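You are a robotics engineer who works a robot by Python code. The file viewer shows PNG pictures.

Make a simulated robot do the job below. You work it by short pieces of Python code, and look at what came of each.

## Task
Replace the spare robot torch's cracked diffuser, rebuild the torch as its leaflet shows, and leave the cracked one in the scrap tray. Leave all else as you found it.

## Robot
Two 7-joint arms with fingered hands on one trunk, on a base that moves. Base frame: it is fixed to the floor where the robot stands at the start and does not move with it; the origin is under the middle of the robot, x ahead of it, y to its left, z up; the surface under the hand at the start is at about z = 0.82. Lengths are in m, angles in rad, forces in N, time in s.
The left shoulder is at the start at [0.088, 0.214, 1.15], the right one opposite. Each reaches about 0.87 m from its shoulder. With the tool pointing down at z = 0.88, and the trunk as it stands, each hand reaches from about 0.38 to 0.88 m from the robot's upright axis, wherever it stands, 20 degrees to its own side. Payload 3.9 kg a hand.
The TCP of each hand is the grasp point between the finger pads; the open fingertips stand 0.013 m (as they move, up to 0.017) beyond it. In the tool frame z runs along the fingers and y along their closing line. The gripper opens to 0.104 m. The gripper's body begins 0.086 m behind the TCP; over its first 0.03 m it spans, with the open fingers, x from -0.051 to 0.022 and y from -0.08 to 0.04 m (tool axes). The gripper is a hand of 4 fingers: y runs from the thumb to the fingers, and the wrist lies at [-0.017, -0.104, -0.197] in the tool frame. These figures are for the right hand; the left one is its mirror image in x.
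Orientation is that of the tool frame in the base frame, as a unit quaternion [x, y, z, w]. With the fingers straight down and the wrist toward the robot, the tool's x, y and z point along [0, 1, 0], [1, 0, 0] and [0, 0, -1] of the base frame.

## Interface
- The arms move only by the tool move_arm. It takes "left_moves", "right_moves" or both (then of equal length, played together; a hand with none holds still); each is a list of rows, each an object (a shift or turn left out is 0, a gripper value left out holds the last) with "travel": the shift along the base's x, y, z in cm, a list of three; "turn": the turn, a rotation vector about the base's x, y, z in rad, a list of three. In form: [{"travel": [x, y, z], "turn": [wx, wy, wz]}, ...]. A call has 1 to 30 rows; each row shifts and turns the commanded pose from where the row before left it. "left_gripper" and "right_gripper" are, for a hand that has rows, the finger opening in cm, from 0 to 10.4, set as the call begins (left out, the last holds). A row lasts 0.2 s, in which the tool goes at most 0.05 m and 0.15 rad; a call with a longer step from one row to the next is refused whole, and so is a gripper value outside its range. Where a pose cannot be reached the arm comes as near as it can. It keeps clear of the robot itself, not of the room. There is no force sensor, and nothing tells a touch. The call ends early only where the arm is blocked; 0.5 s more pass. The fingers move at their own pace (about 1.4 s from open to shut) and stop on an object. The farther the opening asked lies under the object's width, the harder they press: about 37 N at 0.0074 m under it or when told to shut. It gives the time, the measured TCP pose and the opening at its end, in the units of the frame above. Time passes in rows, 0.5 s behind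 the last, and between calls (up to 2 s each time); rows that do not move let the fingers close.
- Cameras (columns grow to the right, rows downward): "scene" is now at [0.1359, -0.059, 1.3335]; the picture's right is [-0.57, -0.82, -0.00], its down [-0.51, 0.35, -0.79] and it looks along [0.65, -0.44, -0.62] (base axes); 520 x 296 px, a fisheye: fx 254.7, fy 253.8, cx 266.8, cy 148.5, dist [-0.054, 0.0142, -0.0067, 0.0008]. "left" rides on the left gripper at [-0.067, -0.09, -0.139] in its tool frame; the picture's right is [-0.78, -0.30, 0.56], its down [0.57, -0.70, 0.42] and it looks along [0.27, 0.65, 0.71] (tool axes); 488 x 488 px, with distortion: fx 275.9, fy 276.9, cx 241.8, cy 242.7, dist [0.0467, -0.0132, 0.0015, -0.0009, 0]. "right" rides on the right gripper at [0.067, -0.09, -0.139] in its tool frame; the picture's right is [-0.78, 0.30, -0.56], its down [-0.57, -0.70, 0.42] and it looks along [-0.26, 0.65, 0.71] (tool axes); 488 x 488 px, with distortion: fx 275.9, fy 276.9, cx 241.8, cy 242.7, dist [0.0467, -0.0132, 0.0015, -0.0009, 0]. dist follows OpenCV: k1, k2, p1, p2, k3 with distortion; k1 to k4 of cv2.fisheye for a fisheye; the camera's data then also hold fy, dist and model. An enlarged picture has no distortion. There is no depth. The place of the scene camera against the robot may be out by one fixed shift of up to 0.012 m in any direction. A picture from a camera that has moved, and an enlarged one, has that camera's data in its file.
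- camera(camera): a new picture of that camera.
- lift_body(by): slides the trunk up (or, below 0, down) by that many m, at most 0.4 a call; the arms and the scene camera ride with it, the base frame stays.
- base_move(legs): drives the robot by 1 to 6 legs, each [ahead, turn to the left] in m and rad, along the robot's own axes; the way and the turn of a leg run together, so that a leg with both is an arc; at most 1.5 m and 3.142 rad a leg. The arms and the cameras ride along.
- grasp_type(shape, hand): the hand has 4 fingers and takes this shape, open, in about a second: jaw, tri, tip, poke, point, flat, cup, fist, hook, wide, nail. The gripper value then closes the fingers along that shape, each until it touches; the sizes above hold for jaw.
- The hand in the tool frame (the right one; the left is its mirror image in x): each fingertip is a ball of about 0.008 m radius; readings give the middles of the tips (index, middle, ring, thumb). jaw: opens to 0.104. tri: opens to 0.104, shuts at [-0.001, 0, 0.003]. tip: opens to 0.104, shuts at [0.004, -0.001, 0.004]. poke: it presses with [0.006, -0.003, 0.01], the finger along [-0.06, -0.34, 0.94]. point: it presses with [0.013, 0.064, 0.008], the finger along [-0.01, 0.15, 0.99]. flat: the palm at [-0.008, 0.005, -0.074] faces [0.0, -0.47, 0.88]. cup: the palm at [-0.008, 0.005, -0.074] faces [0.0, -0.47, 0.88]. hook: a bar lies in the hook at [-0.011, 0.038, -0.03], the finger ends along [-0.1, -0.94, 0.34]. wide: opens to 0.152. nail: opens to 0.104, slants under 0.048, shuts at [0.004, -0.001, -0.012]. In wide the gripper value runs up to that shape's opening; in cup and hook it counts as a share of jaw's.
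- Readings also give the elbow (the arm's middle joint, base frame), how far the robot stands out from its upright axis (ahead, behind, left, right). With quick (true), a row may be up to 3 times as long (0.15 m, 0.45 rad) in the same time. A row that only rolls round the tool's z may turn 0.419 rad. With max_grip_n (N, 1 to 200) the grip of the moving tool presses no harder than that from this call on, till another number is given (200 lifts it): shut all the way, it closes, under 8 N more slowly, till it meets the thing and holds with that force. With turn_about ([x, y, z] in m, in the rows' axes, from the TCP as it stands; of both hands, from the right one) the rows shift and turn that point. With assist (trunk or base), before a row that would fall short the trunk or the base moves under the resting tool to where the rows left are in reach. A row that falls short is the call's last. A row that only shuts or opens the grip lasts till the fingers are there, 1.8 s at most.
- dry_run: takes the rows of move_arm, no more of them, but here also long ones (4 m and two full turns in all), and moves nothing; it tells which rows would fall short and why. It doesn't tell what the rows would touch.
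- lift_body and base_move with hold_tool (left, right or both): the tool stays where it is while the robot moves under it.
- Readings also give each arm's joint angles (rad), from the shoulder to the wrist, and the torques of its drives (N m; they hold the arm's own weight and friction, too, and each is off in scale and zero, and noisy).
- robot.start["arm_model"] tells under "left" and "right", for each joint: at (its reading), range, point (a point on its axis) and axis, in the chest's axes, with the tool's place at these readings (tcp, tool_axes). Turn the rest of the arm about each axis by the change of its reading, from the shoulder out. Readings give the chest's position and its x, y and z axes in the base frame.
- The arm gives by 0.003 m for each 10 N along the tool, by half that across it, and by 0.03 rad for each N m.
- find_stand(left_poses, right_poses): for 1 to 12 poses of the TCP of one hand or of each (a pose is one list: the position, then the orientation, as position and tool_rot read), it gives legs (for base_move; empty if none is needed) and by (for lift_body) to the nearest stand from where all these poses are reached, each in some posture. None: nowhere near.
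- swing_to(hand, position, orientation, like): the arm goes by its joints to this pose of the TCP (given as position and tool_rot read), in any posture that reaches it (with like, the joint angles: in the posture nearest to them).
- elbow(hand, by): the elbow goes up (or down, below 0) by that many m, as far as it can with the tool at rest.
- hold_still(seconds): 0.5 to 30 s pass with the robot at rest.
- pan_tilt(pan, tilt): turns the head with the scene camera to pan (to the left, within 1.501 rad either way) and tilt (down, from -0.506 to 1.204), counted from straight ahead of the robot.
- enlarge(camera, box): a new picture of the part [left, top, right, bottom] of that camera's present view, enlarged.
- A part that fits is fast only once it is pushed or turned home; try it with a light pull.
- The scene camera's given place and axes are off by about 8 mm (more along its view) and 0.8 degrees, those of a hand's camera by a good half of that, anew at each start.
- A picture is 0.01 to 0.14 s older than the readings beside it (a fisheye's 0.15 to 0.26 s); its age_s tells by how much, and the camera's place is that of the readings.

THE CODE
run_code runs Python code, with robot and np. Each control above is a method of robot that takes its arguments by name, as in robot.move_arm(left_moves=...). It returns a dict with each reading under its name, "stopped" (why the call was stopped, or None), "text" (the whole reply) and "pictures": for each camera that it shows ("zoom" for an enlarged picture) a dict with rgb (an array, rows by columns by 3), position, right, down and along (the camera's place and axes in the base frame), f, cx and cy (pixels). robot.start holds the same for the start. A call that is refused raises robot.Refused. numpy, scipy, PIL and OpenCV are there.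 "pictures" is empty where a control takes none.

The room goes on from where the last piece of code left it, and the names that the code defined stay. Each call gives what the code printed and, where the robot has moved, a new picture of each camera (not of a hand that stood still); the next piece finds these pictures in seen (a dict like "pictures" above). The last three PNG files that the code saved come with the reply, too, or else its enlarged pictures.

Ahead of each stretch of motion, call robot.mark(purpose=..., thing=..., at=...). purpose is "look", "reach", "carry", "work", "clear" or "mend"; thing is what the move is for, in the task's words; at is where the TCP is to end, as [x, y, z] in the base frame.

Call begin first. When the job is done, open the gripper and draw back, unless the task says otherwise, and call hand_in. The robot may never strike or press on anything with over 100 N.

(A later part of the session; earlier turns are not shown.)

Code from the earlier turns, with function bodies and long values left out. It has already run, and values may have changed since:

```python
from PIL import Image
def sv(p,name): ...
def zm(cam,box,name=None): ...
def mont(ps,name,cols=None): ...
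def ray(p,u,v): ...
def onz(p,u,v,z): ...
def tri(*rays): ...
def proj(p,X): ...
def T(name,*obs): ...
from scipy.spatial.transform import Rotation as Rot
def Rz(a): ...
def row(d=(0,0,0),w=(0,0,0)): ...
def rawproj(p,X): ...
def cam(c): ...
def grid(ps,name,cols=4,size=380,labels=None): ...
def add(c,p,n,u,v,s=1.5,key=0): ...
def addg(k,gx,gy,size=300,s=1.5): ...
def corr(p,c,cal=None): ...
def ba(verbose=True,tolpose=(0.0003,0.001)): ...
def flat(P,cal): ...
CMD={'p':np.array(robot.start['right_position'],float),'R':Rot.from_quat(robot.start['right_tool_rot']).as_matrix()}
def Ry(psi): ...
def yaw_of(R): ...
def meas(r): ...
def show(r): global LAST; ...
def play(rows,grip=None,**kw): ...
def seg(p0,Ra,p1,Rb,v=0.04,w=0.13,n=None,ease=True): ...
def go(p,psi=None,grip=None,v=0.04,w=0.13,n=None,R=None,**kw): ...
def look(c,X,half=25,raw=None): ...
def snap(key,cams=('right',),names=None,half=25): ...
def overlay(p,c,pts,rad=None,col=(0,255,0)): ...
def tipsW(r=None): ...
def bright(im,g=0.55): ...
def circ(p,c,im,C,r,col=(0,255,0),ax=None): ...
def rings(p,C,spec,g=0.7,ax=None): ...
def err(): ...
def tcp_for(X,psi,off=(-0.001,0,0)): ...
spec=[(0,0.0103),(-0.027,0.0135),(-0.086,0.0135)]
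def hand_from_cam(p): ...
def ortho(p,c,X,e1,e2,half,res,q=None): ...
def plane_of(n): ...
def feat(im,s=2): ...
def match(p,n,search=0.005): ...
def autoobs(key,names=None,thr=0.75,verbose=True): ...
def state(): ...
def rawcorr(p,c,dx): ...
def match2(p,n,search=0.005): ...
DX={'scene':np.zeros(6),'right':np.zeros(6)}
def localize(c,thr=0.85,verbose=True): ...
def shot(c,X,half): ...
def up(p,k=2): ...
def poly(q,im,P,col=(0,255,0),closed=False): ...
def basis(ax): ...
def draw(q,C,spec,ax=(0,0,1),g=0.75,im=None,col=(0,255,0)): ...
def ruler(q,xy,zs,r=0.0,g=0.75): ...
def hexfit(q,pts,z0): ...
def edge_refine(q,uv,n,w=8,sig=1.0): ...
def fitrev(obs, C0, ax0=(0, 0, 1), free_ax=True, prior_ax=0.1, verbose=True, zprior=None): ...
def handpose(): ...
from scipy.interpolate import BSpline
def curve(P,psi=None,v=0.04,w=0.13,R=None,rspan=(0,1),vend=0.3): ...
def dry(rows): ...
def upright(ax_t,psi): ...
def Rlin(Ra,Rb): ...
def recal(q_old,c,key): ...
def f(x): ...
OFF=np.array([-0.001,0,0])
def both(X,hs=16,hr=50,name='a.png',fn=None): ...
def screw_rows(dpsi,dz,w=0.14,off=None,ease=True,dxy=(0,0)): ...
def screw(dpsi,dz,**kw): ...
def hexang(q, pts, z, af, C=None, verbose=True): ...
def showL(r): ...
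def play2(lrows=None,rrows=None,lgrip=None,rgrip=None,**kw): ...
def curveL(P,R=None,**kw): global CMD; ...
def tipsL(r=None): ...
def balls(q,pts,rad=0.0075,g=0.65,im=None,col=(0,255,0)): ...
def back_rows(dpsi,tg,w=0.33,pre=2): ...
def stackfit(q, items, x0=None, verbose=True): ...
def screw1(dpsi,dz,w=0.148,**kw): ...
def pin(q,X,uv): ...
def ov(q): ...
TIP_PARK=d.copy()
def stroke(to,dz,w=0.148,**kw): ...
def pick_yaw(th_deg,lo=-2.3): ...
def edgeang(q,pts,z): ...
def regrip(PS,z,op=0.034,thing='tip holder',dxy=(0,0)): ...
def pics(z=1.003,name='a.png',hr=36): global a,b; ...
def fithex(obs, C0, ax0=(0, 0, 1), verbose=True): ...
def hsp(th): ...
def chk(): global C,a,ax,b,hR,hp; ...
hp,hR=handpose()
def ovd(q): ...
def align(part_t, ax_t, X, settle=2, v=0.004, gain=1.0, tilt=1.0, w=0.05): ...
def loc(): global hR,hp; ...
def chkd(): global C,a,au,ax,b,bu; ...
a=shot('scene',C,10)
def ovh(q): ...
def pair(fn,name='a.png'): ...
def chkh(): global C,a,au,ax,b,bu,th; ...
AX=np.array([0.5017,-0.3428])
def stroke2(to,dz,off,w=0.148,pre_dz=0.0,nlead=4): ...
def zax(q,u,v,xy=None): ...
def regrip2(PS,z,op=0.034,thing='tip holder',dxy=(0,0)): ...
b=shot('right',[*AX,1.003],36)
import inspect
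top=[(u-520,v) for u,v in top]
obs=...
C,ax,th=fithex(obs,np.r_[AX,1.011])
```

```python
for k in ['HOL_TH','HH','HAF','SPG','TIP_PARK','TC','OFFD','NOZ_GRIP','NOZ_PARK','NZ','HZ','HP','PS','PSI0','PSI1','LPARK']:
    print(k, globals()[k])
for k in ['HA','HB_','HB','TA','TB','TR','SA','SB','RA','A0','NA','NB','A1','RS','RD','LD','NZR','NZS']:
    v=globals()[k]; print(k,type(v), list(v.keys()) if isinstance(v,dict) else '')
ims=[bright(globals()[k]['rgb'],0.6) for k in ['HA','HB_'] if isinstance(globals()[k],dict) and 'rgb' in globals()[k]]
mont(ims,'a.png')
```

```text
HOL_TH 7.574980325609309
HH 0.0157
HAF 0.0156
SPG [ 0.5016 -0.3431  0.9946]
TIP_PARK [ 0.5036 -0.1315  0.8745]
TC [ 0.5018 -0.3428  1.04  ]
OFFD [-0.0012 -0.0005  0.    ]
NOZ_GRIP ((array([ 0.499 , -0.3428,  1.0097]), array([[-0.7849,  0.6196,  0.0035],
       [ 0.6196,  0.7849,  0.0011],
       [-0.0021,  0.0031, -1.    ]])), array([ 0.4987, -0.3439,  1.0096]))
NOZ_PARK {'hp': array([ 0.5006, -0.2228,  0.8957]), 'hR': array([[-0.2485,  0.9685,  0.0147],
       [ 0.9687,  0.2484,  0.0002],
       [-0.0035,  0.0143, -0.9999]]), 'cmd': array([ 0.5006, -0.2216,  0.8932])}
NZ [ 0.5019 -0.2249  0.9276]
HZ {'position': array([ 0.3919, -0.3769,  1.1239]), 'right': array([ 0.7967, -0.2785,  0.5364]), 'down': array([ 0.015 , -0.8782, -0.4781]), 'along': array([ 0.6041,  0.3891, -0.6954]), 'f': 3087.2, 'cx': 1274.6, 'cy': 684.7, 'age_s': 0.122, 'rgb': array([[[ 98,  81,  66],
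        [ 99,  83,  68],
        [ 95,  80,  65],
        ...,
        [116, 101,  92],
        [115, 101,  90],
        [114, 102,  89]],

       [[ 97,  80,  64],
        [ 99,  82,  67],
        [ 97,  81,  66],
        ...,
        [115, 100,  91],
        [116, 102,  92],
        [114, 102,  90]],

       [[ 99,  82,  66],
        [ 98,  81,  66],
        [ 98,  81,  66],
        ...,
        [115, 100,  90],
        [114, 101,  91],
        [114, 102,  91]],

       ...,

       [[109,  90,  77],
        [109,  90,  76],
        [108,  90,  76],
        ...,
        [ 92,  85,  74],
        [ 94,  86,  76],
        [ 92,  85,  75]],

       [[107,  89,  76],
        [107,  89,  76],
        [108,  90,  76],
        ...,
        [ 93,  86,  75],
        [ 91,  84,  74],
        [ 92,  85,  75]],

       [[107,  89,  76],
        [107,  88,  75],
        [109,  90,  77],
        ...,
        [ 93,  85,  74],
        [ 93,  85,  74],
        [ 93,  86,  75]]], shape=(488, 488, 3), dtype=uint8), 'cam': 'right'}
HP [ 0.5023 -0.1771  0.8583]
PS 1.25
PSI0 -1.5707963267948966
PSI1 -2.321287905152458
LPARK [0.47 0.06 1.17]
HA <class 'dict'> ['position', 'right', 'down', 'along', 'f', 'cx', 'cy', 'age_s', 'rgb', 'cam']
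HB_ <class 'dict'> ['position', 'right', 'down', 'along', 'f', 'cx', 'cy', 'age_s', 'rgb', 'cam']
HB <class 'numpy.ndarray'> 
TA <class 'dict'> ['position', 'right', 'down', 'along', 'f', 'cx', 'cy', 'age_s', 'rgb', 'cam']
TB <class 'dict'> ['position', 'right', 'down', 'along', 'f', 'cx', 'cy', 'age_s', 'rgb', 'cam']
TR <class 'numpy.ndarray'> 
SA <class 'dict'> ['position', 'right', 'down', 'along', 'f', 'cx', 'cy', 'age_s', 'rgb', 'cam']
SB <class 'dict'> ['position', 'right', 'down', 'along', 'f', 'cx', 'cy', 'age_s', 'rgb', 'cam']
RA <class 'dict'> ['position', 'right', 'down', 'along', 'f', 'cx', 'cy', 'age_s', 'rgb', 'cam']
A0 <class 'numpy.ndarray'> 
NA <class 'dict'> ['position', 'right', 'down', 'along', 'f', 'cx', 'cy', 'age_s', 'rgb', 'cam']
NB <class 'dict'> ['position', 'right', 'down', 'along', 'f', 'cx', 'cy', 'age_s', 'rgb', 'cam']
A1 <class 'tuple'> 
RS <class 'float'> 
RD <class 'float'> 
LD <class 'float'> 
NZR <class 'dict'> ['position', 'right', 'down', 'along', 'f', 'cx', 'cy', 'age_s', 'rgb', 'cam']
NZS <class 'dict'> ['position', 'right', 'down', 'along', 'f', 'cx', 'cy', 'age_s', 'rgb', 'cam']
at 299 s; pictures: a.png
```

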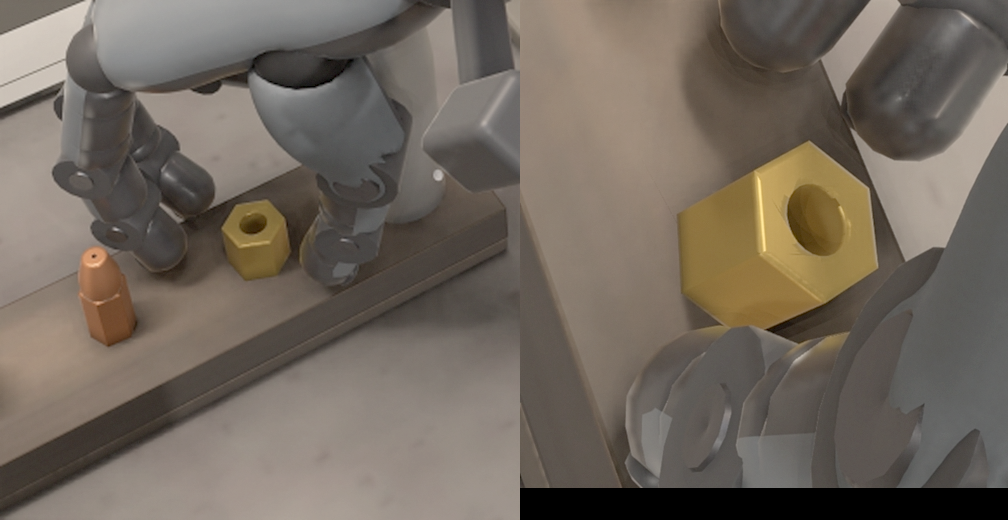

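```python
HOL_HOME=(C.copy(),27.5); HOLA,HOLB=a,b
PS=0.93
tg=tcp_for([TIP_PARK[0],TIP_PARK[1],0.895],PS,OFF)
def path2(P,psi,n,r0,r1,vend=0.3,R=None):
    P=np.array([CMD['p']]+[np.array(x,float) for x in P]); k=min(3,len(P)-1); m=len(P)
    kn=np.r_[np.zeros(k),np.linspace(0,1,m-k+1),np.ones(k)]
    Cc=BSpline(kn,P,k)(np.linspace(0,1,400)); s=np.r_[0,np.cumsum(np.linalg.norm(np.diff(Cc,axis=0),axis=1))]
    Rb=Ry(psi) if R is None else R
    rv=Rot.from_matrix(Rb@CMD['R'].T).as_rotvec()
    t=np.linspace(0,1,n+1); u=vend*t+(1-vend)*(3*t**2-2*t**3)
    X=np.stack([np.interp(u*s[-1],s,Cc[:,i]) for i in range(3)],1)
    wts=np.zeros(n); wts[r0:r1]=1; wts[r0]=0.5; wts[r1-1]=0.5; wts/=wts.sum()
    return [row(d,rv*w_) for d,w_ in zip(np.diff(X,axis=0),wts)],X
rows,X=path2([[0.5018,-0.3435,1.05],[0.502,-0.32,1.075],[0.503,-0.17,1.06],[tg[0],tg[1],1.0],tg],PS,22,1,19)
print(np.round(X,3)); print(max(np.linalg.norm(r['turn']) for r in rows))
dry(rows)
```

```text
[[ 0.502 -0.343  1.006]
 [ 0.502 -0.343  1.013]
 [ 0.502 -0.343  1.023]
 [ 0.502 -0.341  1.035]
 [ 0.502 -0.336  1.048]
 [ 0.502 -0.324  1.06 ]
 [ 0.502 -0.306  1.065]
 [ 0.502 -0.287  1.067]
 [ 0.502 -0.265  1.067]
 [ 0.502 -0.244  1.065]
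 [ 0.503 -0.221  1.06 ]
 [ 0.503 -0.2    1.054]
 [ 0.503 -0.179  1.044]
 [ 0.503 -0.161  1.03 ]
 [ 0.503 -0.149  1.012]
 [ 0.503 -0.141  0.992]
 [ 0.503 -0.136  0.973]
 [ 0.503 -0.134  0.955]
 [ 0.503 -0.132  0.938]
 [ 0.503 -0.131  0.924]
 [ 0.503 -0.131  0.911]
 [ 0.503 -0.131  0.902]
 [ 0.503 -0.131  0.895]]
0.1405882352941178
dry: every row is in reach
right fingertips at the last pose, as now bent (base frame): [[0.511, -0.106, 0.894], [0.527, -0.118, 0.894], [0.523, -0.155, 0.952], [0.488, -0.152, 0.895]]
at 299 s; pictures: scene
```

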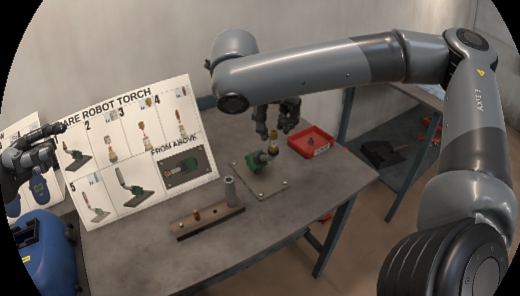

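```python
tg=tcp_for([TIP_PARK[0],TIP_PARK[1],0.872],PS,OFF)
rows,X=path2([[0.5018,-0.3435,1.05],[0.502,-0.32,1.07],[0.503,-0.17,1.05],[tg[0],tg[1],0.99],tg],PS,23,1,19)
robot.mark(purpose='reach',thing='contact tip',at=[float(tg[0]),float(tg[1]),0.857])
play(rows+[row()],grip=0.034); CMD['psi']=PS
state(); loc(); print(hp)
a=shot('scene',[TIP_PARK[0],TIP_PARK[1],0.86],14); b=shot('right',[TIP_PARK[0],TIP_PARK[1],0.86],45)
mont([bright(q['rgb'],0.6) for q in (a,b)],'a.png')
print(proj(a,TIP_PARK),proj(b,TIP_PARK))
```

```text
t 304.2 stopped None | pos [ 0.5034 -0.1301  0.875 ] err mm [0.6 0.8 3. ] yaw 0.926 rot err [ 0.001 -0.003 -0.004] grip 0.0353
  tips [[0.0085, 0.0245, 0.0042], [-0.0108, 0.0254, 0.0044], [-0.0295, -0.0073, -0.0536], [-0.0001, -0.0267, 0.0026]] 
  q [1.676, 1.442, -1.951, 2.286, 1.29, -0.428, 0.38] tau [12.7, 3.15, 7.88, -1.63, -0.8, 0.71, 0.01] elbow [0.2377, -0.4556, 1.2283] chest z 1.1255
  read [ 0.5034 -0.1301  0.875 ] cam [ 0.5042 -0.1305  0.8751] mean-cmd mm [1.  0.6 3.1] tilt [0.0012 0.0009] yaw 0.9263
 loc right ['lf2', 'bc3'] dx mm/mrad [-0.4 -0.8 -1.   0.2 -0.  -0.2] rms 0.55
[ 0.5033 -0.13    0.876 ]
[258.2053 222.4751] [315.3921 218.2343]
at 304 s; pictures: scene, right, a.png
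```

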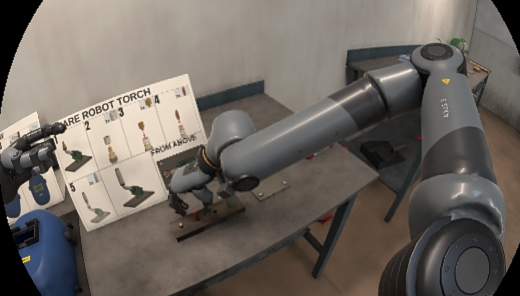

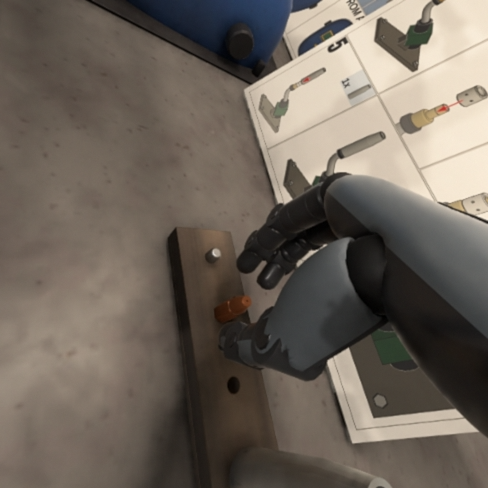

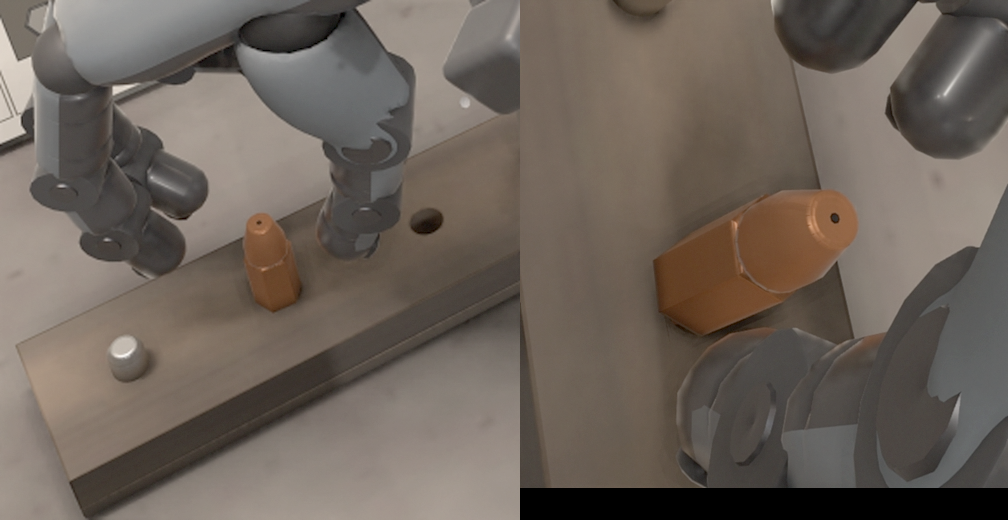

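```python
want=tcp_for([0.5030,-0.1326,0.8575],PS,OFF)
d=want-(hp+meas(LAST)[0])/2; print(d)
play(seg(CMD['p'],CMD['R'],CMD['p']+d,CMD['R'],v=0.008)+[row()])
state(); loc(); print(hp)
a=shot('scene',[TIP_PARK[0],TIP_PARK[1],0.86],14); b=shot('right',[TIP_PARK[0],TIP_PARK[1],0.86],45)
mont([bright(q['rgb'],0.6) for q in (a,b)],'a.png')
```

```text
[-0.0012 -0.0019 -0.018 ]
t 305.7 stopped None | pos [ 0.5024 -0.1323  0.8556] err mm [0.8 0.5 1.6] yaw 0.926 rot err [ 0.001 -0.003 -0.004] grip 0.0353
  tips [[0.0085, 0.0245, 0.0042], [-0.0108, 0.0254, 0.0044], [-0.0295, -0.0073, -0.0536], [-0.0001, -0.0267, 0.0026]] 
  q [1.62, 1.426, -1.955, 2.269, 1.203, -0.401, 0.424] tau [12.11, 3.05, 7.78, -0.81, -0.68, 0.67, 0.0] elbow [0.2415, -0.454, 1.2171] chest z 1.1255
  read [ 0.5024 -0.1323  0.8556] cam [ 0.502  -0.1323  0.8575] mean-cmd mm [0.5 0.6 2.5] tilt [0.0017 0.0003] yaw 0.9259
 loc right ['lf2', 'bc3'] dx mm/mrad [ 0.2 -0.   0.3  0.1  0.   0.4] rms 0.21
[ 0.5023 -0.1321  0.8574]
at 306 s; pictures: scene, right, a.png
```

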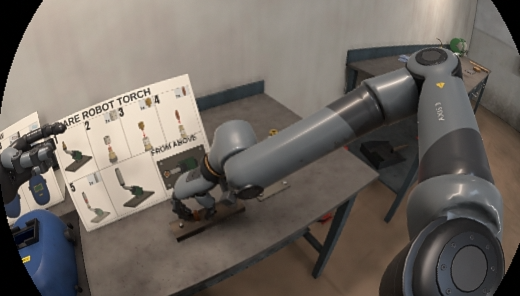

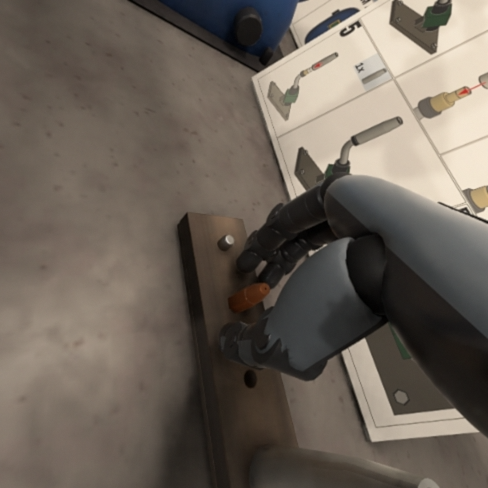

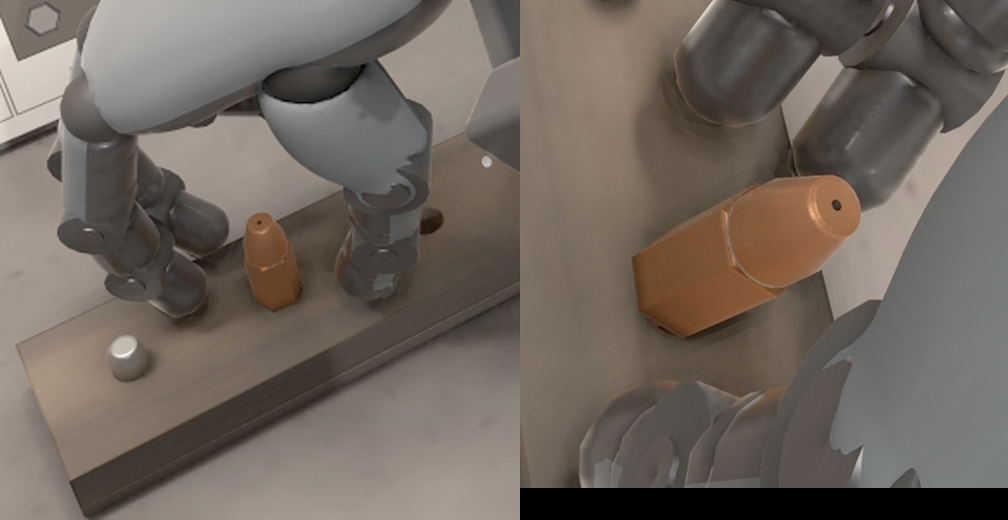

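```python
play([row()],grip=0,max_grip_n=20)
state(); loc(); print(hp)
a=shot('scene',[TIP_PARK[0],TIP_PARK[1],0.86],14); b=shot('right',[TIP_PARK[0],TIP_PARK[1],0.86],45)
mont([bright(q['rgb'],0.6) for q in (a,b)],'a.png')
```

```text
t 307.8 stopped None | pos [ 0.5022 -0.1324  0.8555] err mm [0.6 0.4 1.5] yaw 0.925 rot err [ 0.001 -0.004 -0.005] grip 0.0012
  tips [[0.0064, 0.0071, 0.0042], [-0.0106, 0.0047, 0.0042], [-0.0299, -0.0074, -0.059], [0.0008, -0.0121, 0.0023]] 
  q [1.62, 1.426, -1.955, 2.269, 1.203, -0.401, 0.424] tau [12.6, 3.89, 7.2, -1.02, -0.67, 0.64, -0.02] elbow [0.2415, -0.454, 1.2171] chest z 1.1255
  read [ 0.5022 -0.1324  0.8555] cam [ 0.5018 -0.1324  0.8574] mean-cmd mm [0.4 0.5 2.5] tilt [0.0024 0.0001] yaw 0.9255
 loc right ['lf2', 'bc3'] dx mm/mrad [ 0.1  0.1  0.6  0.1 -0.1  0.3] rms 0.27
[ 0.5022 -0.1323  0.857 ]
at 308 s; pictures: scene, right, a.png
```

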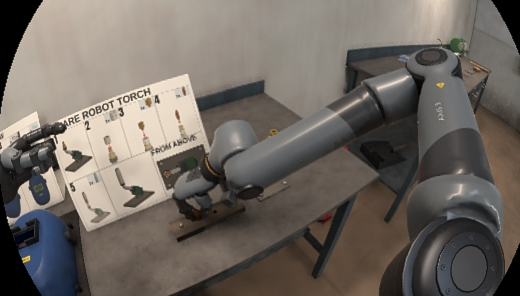

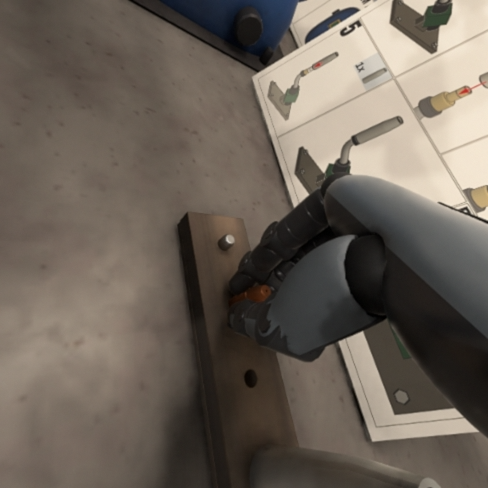

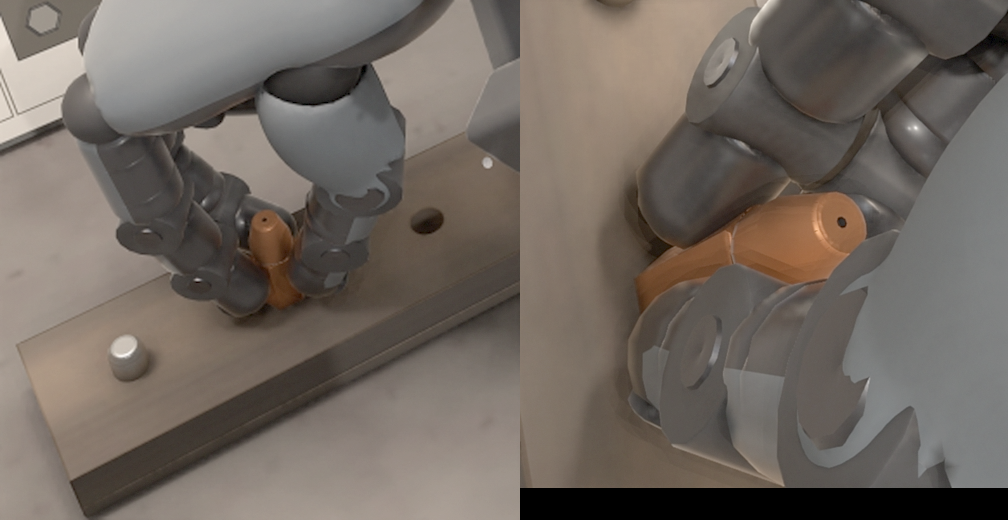

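```python
PS=1.25
tg=tcp_for([*AX,1.046],PS,OFF)
robot.mark(purpose='carry',thing='contact tip',at=[float(tg[0]),float(tg[1]),1.03])
p0=CMD['p'].copy()
pre=[row(),row((0,0,0.003)),row((0,0,0.006)),row((0,0,0.009))]
sv=CMD['p'].copy(); CMD['p']=p0+[0,0,0.018]
rows,X=path2([[p0[0],p0[1],0.96],[p0[0],p0[1]-0.01,1.05],[0.502,-0.25,1.075],[tg[0],tg[1],1.08],tg],PS,20,4,16,vend=0.45)
CMD['p']=sv
print(np.round(X,3))
play(pre+rows+[row()]*3); CMD['psi']=PS
state(); loc(); print(hp)
pics(1.03,hr=50)
```

```text
[[ 0.502 -0.133  0.872]
 [ 0.502 -0.133  0.882]
 [ 0.502 -0.133  0.895]
 [ 0.502 -0.133  0.91 ]
 [ 0.502 -0.134  0.927]
 [ 0.502 -0.135  0.946]
 [ 0.502 -0.137  0.967]
 [ 0.502 -0.14   0.989]
 [ 0.502 -0.147  1.011]
 [ 0.502 -0.158  1.031]
 [ 0.502 -0.175  1.048]
 [ 0.502 -0.196  1.059]
 [ 0.502 -0.219  1.066]
 [ 0.502 -0.241  1.07 ]
 [ 0.502 -0.263  1.073]
 [ 0.501 -0.284  1.075]
 [ 0.501 -0.303  1.075]
 [ 0.501 -0.32   1.073]
 [ 0.501 -0.334  1.066]
 [ 0.501 -0.341  1.056]
 [ 0.501 -0.342  1.046]]
t 313.3 stopped None | pos [ 0.5001 -0.3424  1.0484] err mm [-0.7  0.1  2.4] yaw 1.247 rot err [ 0.002 -0.    -0.003] grip 0.0
  tips [[0.0069, 0.0069, 0.004], [-0.011, 0.0044, 0.0037], [-0.0291, -0.0041, -0.0639], [0.0011, -0.0121, 0.0031]] 
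  q [1.792, 1.82, -1.614, 1.829, 2.436, -1.246, -0.969] tau [10.54, 1.35, 8.74, -3.3, -0.07, 0.27, 0.01] elbow [0.1337, -0.4855, 1.2402] chest z 1.1245
  read [ 0.5001 -0.3424  1.0484] cam [ 0.5002 -0.3429  1.0488] mean-cmd mm [-0.6 -0.2  2.6] tilt [-0.0003  0.0017] yaw 1.2473
 loc right ['boltA', 'lf0', 'lf3', 'lf4', 'bc3', 'bc4'] dx mm/mrad [ 0.4 -0.2 -0.6  0.7  0.1 -0.5] rms 0.33
[ 0.5002 -0.3429  1.0496]
at 313 s; pictures: scene, right, a.png
```

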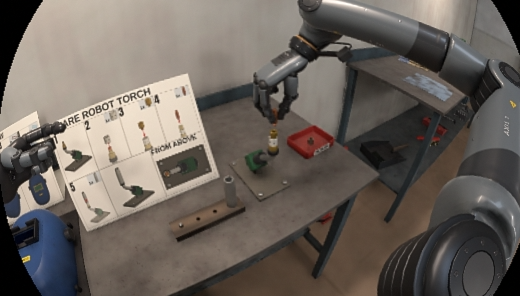

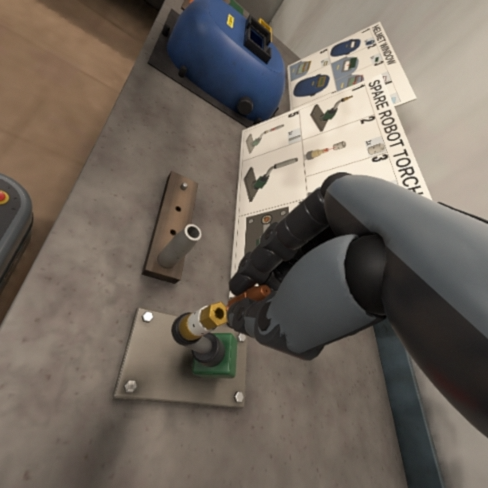

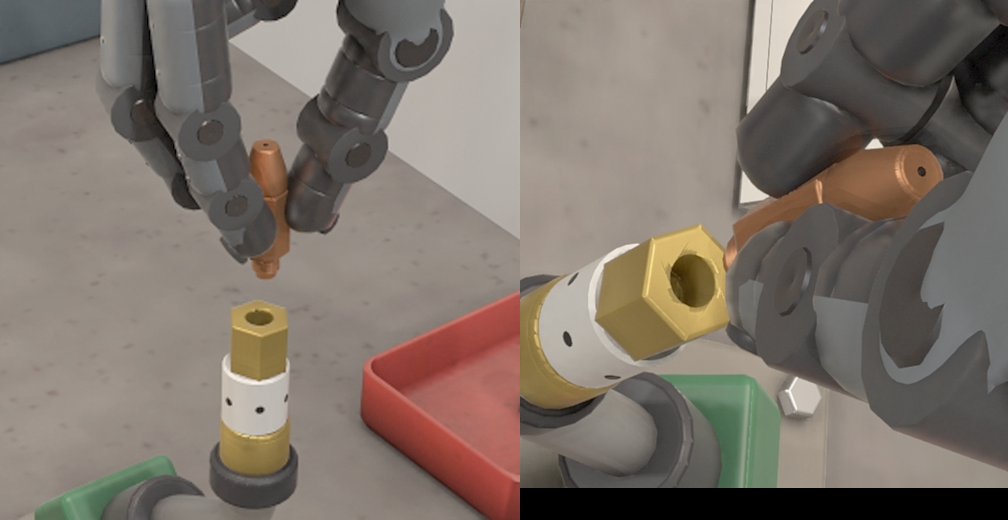

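```python
a=shot('scene',[*AX,1.035],7); b=shot('right',[*AX,1.035],46)
au=up(a,2); bu=up(b,2)
print(type(au), au.shape if hasattr(au,'shape') else au['rgb'].shape)
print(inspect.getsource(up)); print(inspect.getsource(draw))
A_=au if isinstance(au,dict) else None
Image.fromarray(bright(au['rgb'],0.6)).save('a.png'); Image.fromarray(bright(bu['rgb'],0.6)).save('b.png')
```

```text
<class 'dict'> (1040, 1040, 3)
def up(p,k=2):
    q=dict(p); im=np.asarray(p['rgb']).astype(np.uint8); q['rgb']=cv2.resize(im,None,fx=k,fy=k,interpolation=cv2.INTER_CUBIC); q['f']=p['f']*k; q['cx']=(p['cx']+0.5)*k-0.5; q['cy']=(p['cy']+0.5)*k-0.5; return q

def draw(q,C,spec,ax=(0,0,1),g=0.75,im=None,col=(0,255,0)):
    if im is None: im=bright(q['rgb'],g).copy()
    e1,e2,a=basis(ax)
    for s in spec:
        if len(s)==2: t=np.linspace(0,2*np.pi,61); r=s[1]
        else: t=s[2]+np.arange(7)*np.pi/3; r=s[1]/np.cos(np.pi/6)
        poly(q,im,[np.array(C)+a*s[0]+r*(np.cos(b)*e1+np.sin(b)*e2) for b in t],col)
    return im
at 313 s; pictures: a.png, b.png
```

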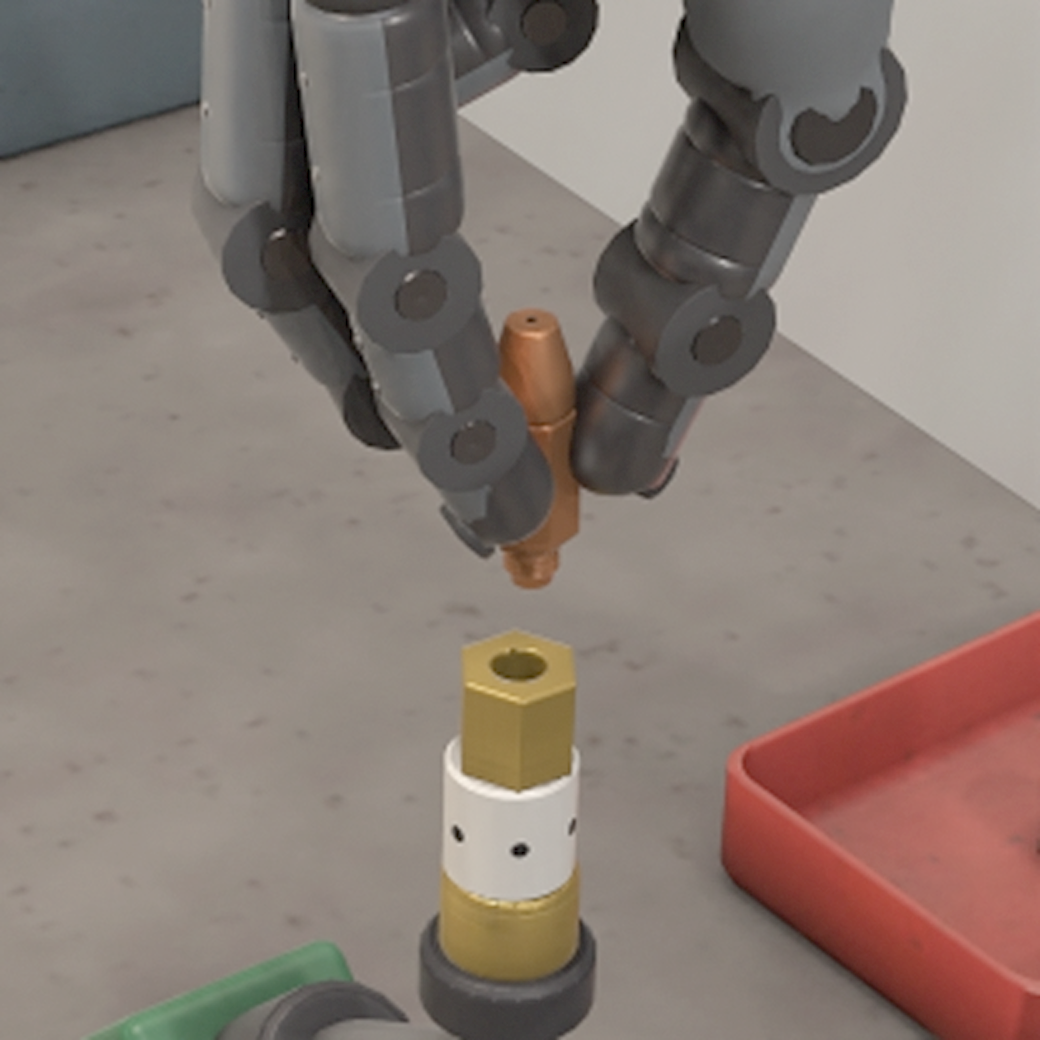

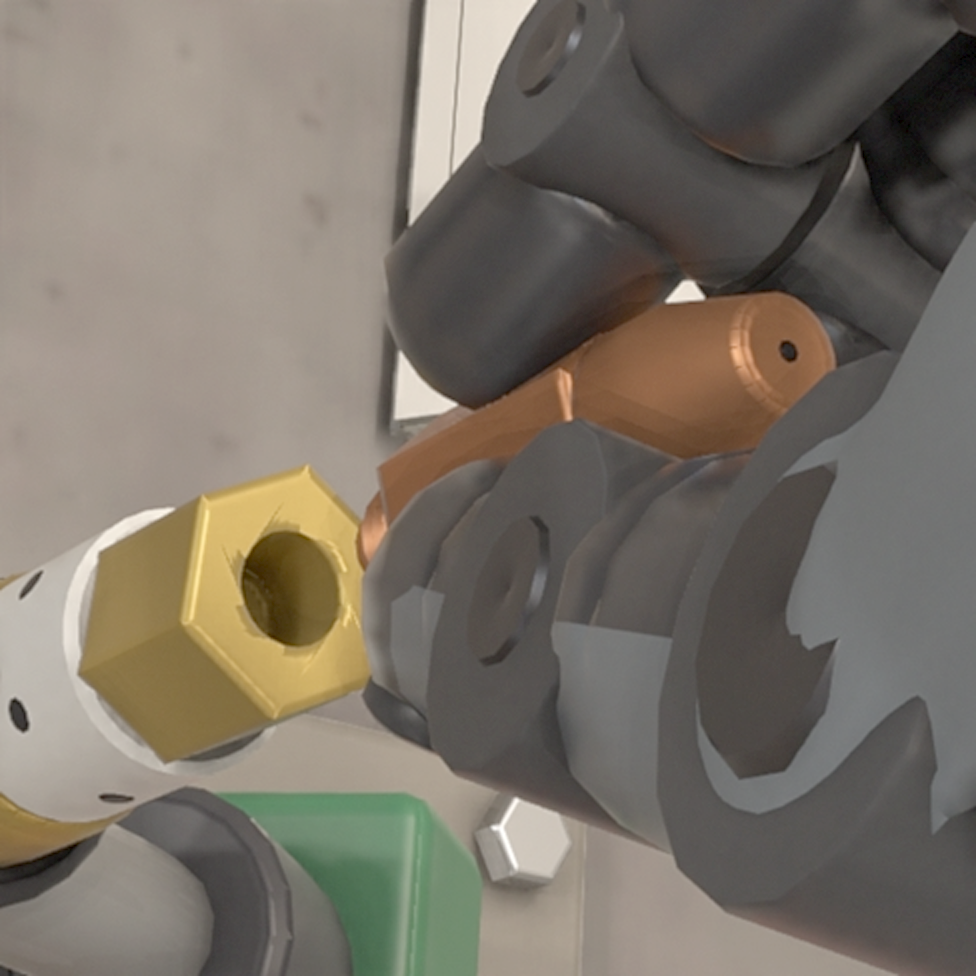

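```python
HT=np.array([0.5018,-0.3428,1.0105])
print(tri([(au,518,665),(bu,291,588)]) if True else '')
ap=pin(au,HT,(518,665)); bp=pin(bu,HT,(291,588))
obs=[(ap,531,320,'pt',0.033,0),(bp,789,351,'pt',0.033,0),
(ap,531,588,'rim',-0.009,0.003),(ap,511,577,'side',0,0.00315),(ap,552,577,'side',0,0.00315),(ap,504,560,'side',0,0.004),(ap,559,560,'side',0,0.004),
(ap,578,533,'cor',0,0.012),(ap,553,549,'cor',0,0.012),(ap,576,411,'cor',0.0198,0.012),(ap,553,425,'cor',0.0198,0.012),
(bp,378,468,'cor',0,0.012),(bp,564,372,'cor',0.0198,0.012),(bp,370,503,'side',0,0.004)]
C,ax,th=fithex(obs,np.r_[AX,1.034])
spec=[(0,0.012,th),(0.0198,0.012,th),(0.033,0.003),(-0.006,0.004),(-0.009,0.00315)]
ia=draw(ap,C,spec,ax); ib=draw(bp,C,spec,ax)
Image.fromarray(np.hstack([ia[250:750,280:780],ib[200:700,330:880]])).save('a.png')
print('tool',hR.T@(C-hp),hR.T@ax)
```

```text
Traceback (most recent call last):
  File "code140", line 2, in <module>
    print(tri([(au,518,665),(bu,291,588)]) if True else '')
          ~~~^^^^^^^^^^^^^^^^^^^^^^^^^^^^^
  File "code5", line 10, in tri
    M=np.eye(3)-np.outer(d,d);A+=M;b+=M@o
                ~~~~~~~~^^^^^
TypeError: unsupported operand type(s) for *: 'dict' and 'dict'
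at 313 s; pictures: none, as the robot has not moved
```

```python
HT=np.array([0.5018,-0.3428,1.0105])
print(tri([ray(au,518,665),ray(bu,291,588)]))
ap=pin(au,HT,(518,665)); bp=pin(bu,HT,(291,588))
obs=[(ap,531,320,'pt',0.033,0),(bp,789,351,'pt',0.033,0),
(ap,531,588,'rim',-0.009,0.003),(ap,511,577,'side',0,0.00315),(ap,552,577,'side',0,0.00315),(ap,504,560,'side',0,0.004),(ap,559,560,'side',0,0.004),
(ap,578,533,'cor',0,0.012),(ap,553,549,'cor',0,0.012),(ap,576,411,'cor',0.0198,0.012),(ap,553,425,'cor',0.0198,0.012),
(bp,378,468,'cor',0,0.012),(bp,564,372,'cor',0.0198,0.012),(bp,370,503,'side',0,0.004)]
C,ax,th=fithex(obs,np.r_[AX,1.034])
spec=[(0,0.012,th),(0.0198,0.012,th),(0.033,0.003),(-0.006,0.004),(-0.009,0.00315)]
ia=draw(ap,C,spec,ax); ib=draw(bp,C,spec,ax)
Image.fromarray(np.hstack([ia[250:750,280:780],ib[200:700,330:880]])).save('a.png')
print('tool',hR.T@(C-hp),hR.T@ax)
```

```text
Traceback (most recent call last):
  File "code141", line 2, in <module>
    print(tri([ray(au,518,665),ray(bu,291,588)]))
          ~~~^^^^^^^^^^^^^^^^^^^^^^^^^^^^^^^^^^^
  File "code5", line 10, in tri
    M=np.eye(3)-np.outer(d,d);A+=M;b+=M@o
      ~~~~~~~~~^~~~~~~~~~~~~~
ValueError: operands could not be broadcast together with shapes (3,3) (6,6)
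at 313 s; pictures: none, as the robot has not moved
```

```python
HT=np.array([0.5018,-0.3428,1.0105])
try: print(tri(ray(au,518,665),ray(bu,291,588)))
except Exception as e: print(e)
ap=pin(au,HT,(518,665)); bp=pin(bu,HT,(291,588))
obs=[(ap,531,320,'pt',0.033,0),(bp,789,351,'pt',0.033,0),
(ap,531,588,'rim',-0.009,0.003),(ap,511,577,'side',0,0.00315),(ap,552,577,'side',0,0.00315),(ap,504,560,'side',0,0.004),(ap,559,560,'side',0,0.004),
(ap,578,533,'cor',0,0.012),(ap,553,549,'cor',0,0.012),(ap,576,411,'cor',0.0198,0.012),(ap,553,425,'cor',0.0198,0.012),
(bp,378,468,'cor',0,0.012),(bp,564,372,'cor',0.0198,0.012),(bp,370,503,'side',0,0.004)]
C,ax,th=fithex(obs,np.r_[AX,1.034])
spec=[(0,0.012,th),(0.0198,0.012,th),(0.033,0.003),(-0.006,0.004),(-0.009,0.00315)]
ia=draw(ap,C,spec,ax); ib=draw(bp,C,spec,ax)
Image.fromarray(np.hstack([ia[250:750,280:780],ib[200:700,330:880]])).save('a.png')
print('tool',hR.T@(C-hp),hR.T@ax)
```

```text
(array([ 0.5017, -0.3429,  1.0111]), [2.6890913468108905e-05, 2.6890913468039072e-05])
 pin shift px [ 1.3 -3.6] mm [ 0.18 -0.52]
 pin shift px [ 2.2 -1.3] mm [ 0.16 -0.1 ]
 fit C [ 0.5017 -0.3441  1.0336] axis [0.0066 0.0336 0.9994] corner deg 47.0 sd [ 0.1   0.09  0.13  4.79  3.72 19.58] res [-0.2 -2.4  0.5 -0.  -3.1 -2.3 -1.4 -1.5 -0.6  2.3 -4.1 -2.5  1.8  5.2
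 -4.9 -2.1  2.5  0.6  1.9 -2.6 -0.4 -0.5]
tool [-0.0018 -0.0006  0.016 ] [ 0.0056  0.0354 -0.9993]
at 313 s; pictures: a.png
```

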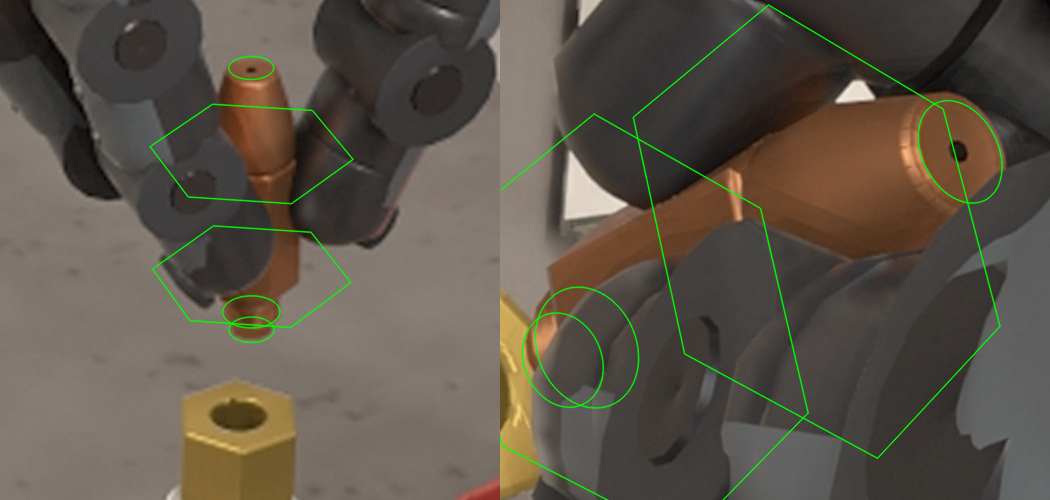

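```python
C_t=hR.T@(C-hp); ax_t=hR.T@ax; end_t=C_t-0.009*ax_t; TH_T=th-yaw_of(hR)
print(end_t,hp+hR@end_t)
align(end_t,ax_t,HT+[0,0,0.003],settle=2,v=0.005)
state(); loc(); print(hp, 'end',hp+hR@end_t,'axis',hR@ax_t)
a=shot('scene',[*AX,1.024],7); b=shot('right',[*AX,1.024],46); au=up(a,2); bu=up(b,2)
def dtip(q): 
    th_=TH_T+yaw_of(hR); return draw(q,hp+hR@C_t,[(0,0.006,th_),(0.0198,0.006,th_),(0.033,0.003),(-0.006,0.004),(-0.009,0.00315)],hR@ax_t,g=0.6)
Image.fromarray(np.hstack([dtip(au)[250:750,280:780],dtip(bu)[230:730,230:880]])).save('a.png')
Image.fromarray(np.hstack([bright(au['rgb'],0.6)[250:750,280:780],bright(bu['rgb'],0.6)[230:730,230:880]])).save('b.png')
```

```text
[-0.0018 -0.001   0.025 ] [ 0.5016 -0.3444  1.0246]
 align shift mm [  0.04   0.74 -11.08] tilt [ 0.033 -0.006  0.   ]
t 314.4 stopped None | pos [ 0.5005 -0.3431  1.0386] err mm [-0.3 -1.4  3.7] yaw 1.247 rot err [ 0.004 -0.002 -0.003] grip 0.0
  tips [[0.0069, 0.0069, 0.004], [-0.011, 0.0044, 0.0037], [-0.0291, -0.0041, -0.0639], [0.0011, -0.0121, 0.0031]] 
  q [1.766, 1.824, -1.625, 1.826, 2.468, -1.215, -1.011] tau [10.5, 1.18, 9.03, -2.84, -0.04, 0.28, 0.03] elbow [0.1347, -0.4918, 1.2406] chest z 1.1245
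  read [ 0.5005 -0.3431  1.0386] cam [ 0.5001 -0.3429  1.0372] mean-cmd mm [-0.5 -1.2  3. ] tilt [0.0055 0.0354] yaw 1.2479
 loc right ['boltA', 'lf0', 'lf3', 'lf4', 'bc3', 'bc4'] dx mm/mrad [ 0.8 -0.3 -0.1  0.3  0.8 -0.5] rms 0.35
[ 0.5007 -0.3427  1.0379] end [ 0.5022 -0.3433  1.0129] axis [0.002  0.0013 0.9999]
at 314 s; pictures: scene, right, a.png, b.png
```

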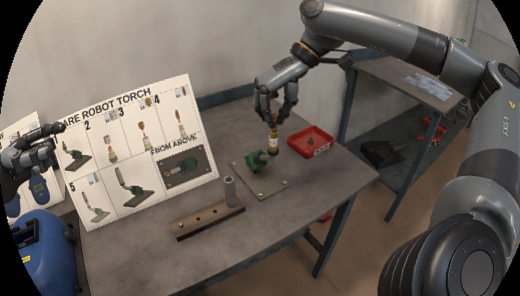

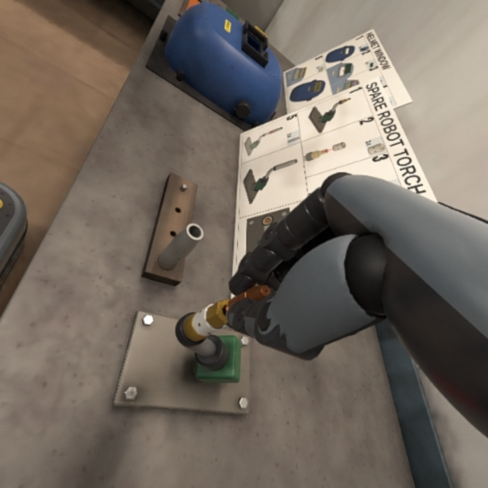

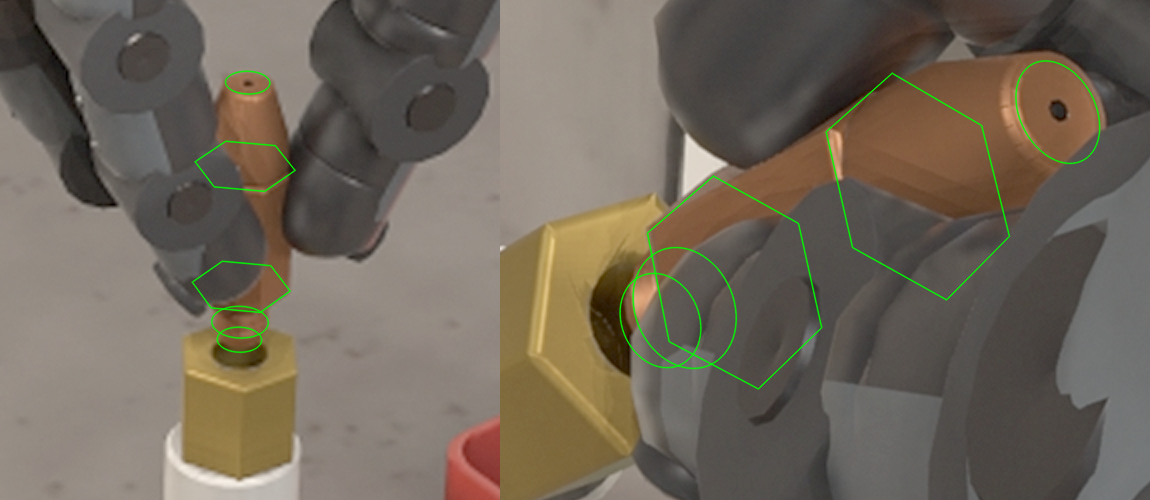

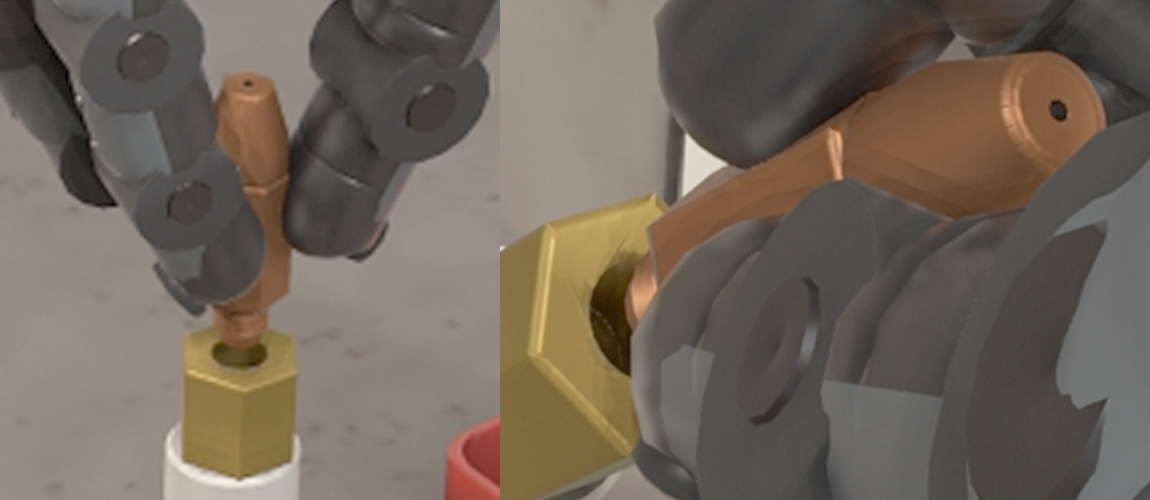

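```python
play(seg(CMD['p'],CMD['R'],CMD['p']+[-0.0003,0.0005,-0.0085],CMD['R'],v=0.0025)+[row()]*2)
def tipshow(z=1.022,half=46):
    global a,b,au,bu
    state(); loc(); print(hp, 'end',hp+hR@end_t,'axis',hR@ax_t)
    a=shot('scene',[*AX,z],7); b=shot('right',[*AX,z],half); au=up(a,2); bu=up(b,2)
    Image.fromarray(np.hstack([dtip(au)[250:750,280:780],dtip(bu)[230:730,230:880]])).save('a.png')
    Image.fromarray(np.hstack([bright(au['rgb'],0.6)[250:750,280:780],bright(bu['rgb'],0.6)[230:730,230:880]])).save('b.png')
tipshow()
```

```text
t 316.3 stopped None | pos [ 0.5001 -0.3429  1.0294] err mm [-0.4 -1.7  3. ] yaw 1.247 rot err [ 0.004 -0.002 -0.003] grip 0.0001
  tips [[0.0071, 0.0074, 0.0043], [-0.011, 0.0044, 0.0037], [-0.0291, -0.0041, -0.0639], [-0.0005, -0.0113, 0.0015]] 
  q [1.752, 1.826, -1.628, 1.834, 2.466, -1.199, -1.019] tau [9.66, 1.05, 8.19, -2.44, 0.25, 0.27, -0.07] elbow [0.1354, -0.4875, 1.2417] chest z 1.1258
  read [ 0.5001 -0.3429  1.0294] cam [ 0.5009 -0.3428  1.0299] mean-cmd mm [-0.  -1.6  3.2] tilt [0.0072 0.0355] yaw 1.2472
 loc right ['boltA', 'lf0', 'lf3', 'lf4', 'bc3', 'bc4'] dx mm/mrad [-0.1 -0.4 -0.7  0.8 -0.3 -0.2] rms 0.35
[ 0.5002 -0.3427  1.0305] end [ 0.5018 -0.3434  1.0055] axis [-0.0003  0.001   0.9999]
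at 316 s; pictures: scene, right, a.png, b.png
```

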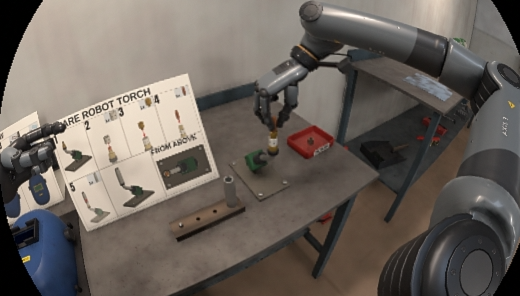

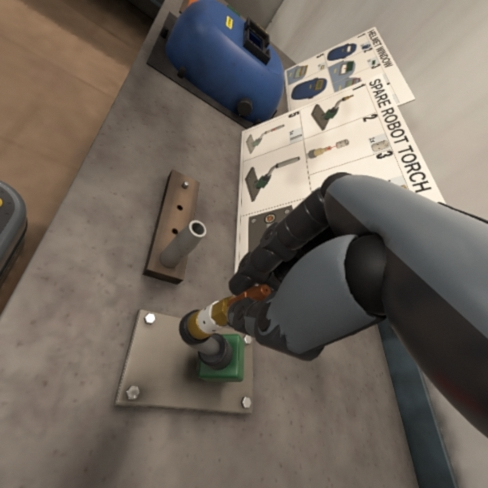

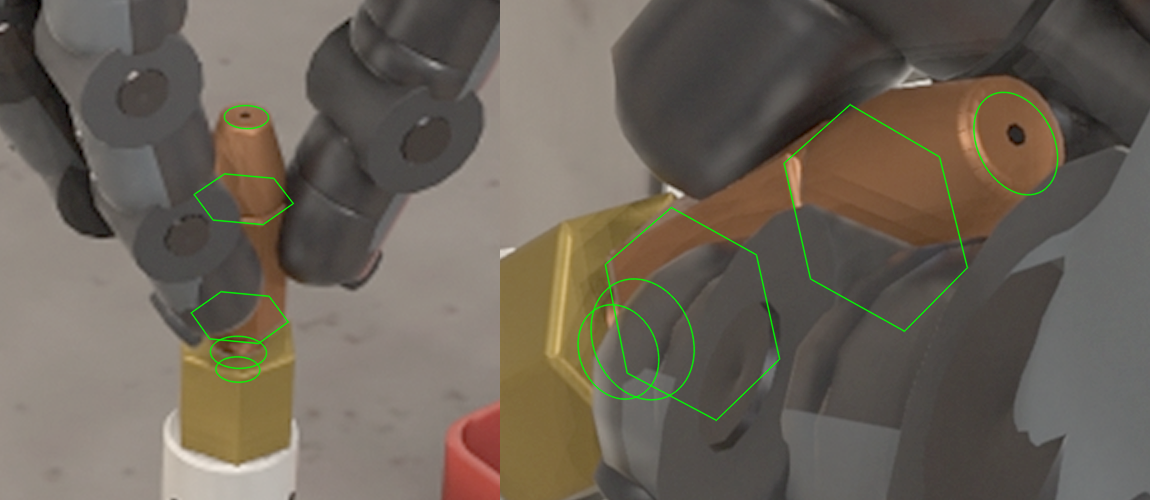

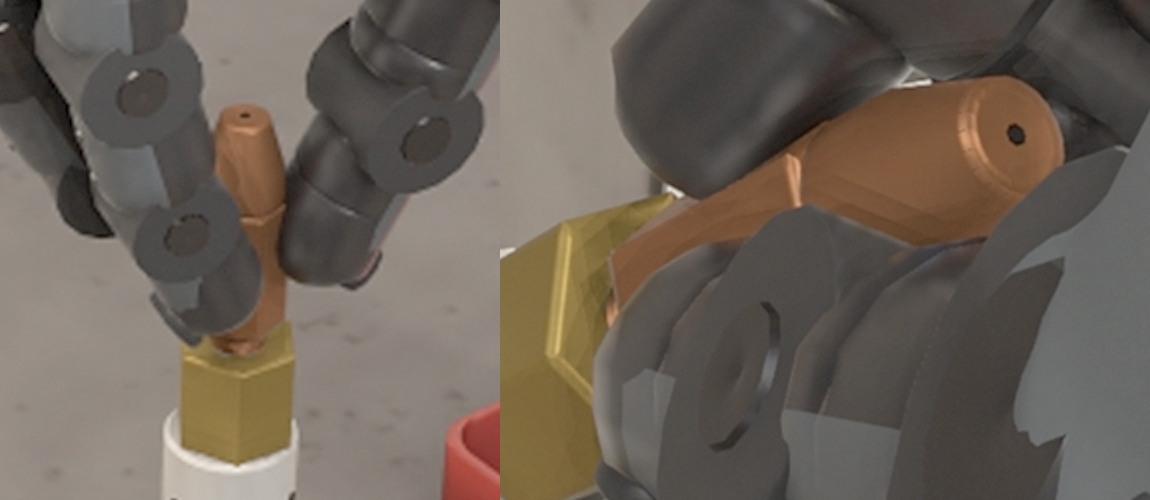

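```python
off_t=C_t+0.010*ax_t; print(off_t)
robot.mark(purpose='work',thing='contact tip',at=[float(AX[0]),float(AX[1]),1.029])
stroke2(-2.3,-0.0007,off_t,pre_dz=-0.0008)
tipshow()
```

```text
[-0.0017 -0.0003  0.006 ]
 recentre mm [-0.4 -0.9 -0.8] rows 25
t 321.6 stopped None | pos [ 0.5011 -0.3425  1.029 ] err mm [-1.8  1.5  4.1] yaw -2.306 rot err [-0.008  0.005 -0.005] grip 0.0
  tips [[0.0065, 0.0078, 0.0041], [-0.0109, 0.0053, 0.0038], [-0.0291, -0.0041, -0.0639], [-0.0005, -0.0113, 0.0015]] 
  q [2.136, 1.244, -2.084, 1.798, 2.009, -1.944, 3.011] tau [15.05, 1.75, 6.79, -5.65, -1.71, -0.13, 0.1] elbow [0.2583, -0.3965, 1.304] chest z 1.1235
  read [ 0.5011 -0.3425  1.029 ] cam [ 0.5029 -0.3428  1.03  ] mean-cmd mm [-0.9  1.3  4.6] tilt [-0.0229 -0.0358] yaw -2.3060
 loc right [] dx mm/mrad [0. 0. 0. 0. 0. 0.] rms 0.0
[ 0.5029 -0.3428  1.03  ] end [ 0.5017 -0.3418  1.005 ] axis [0.0019 0.0059 1.    ]
at 322 s; pictures: scene, right, a.png, b.png
```

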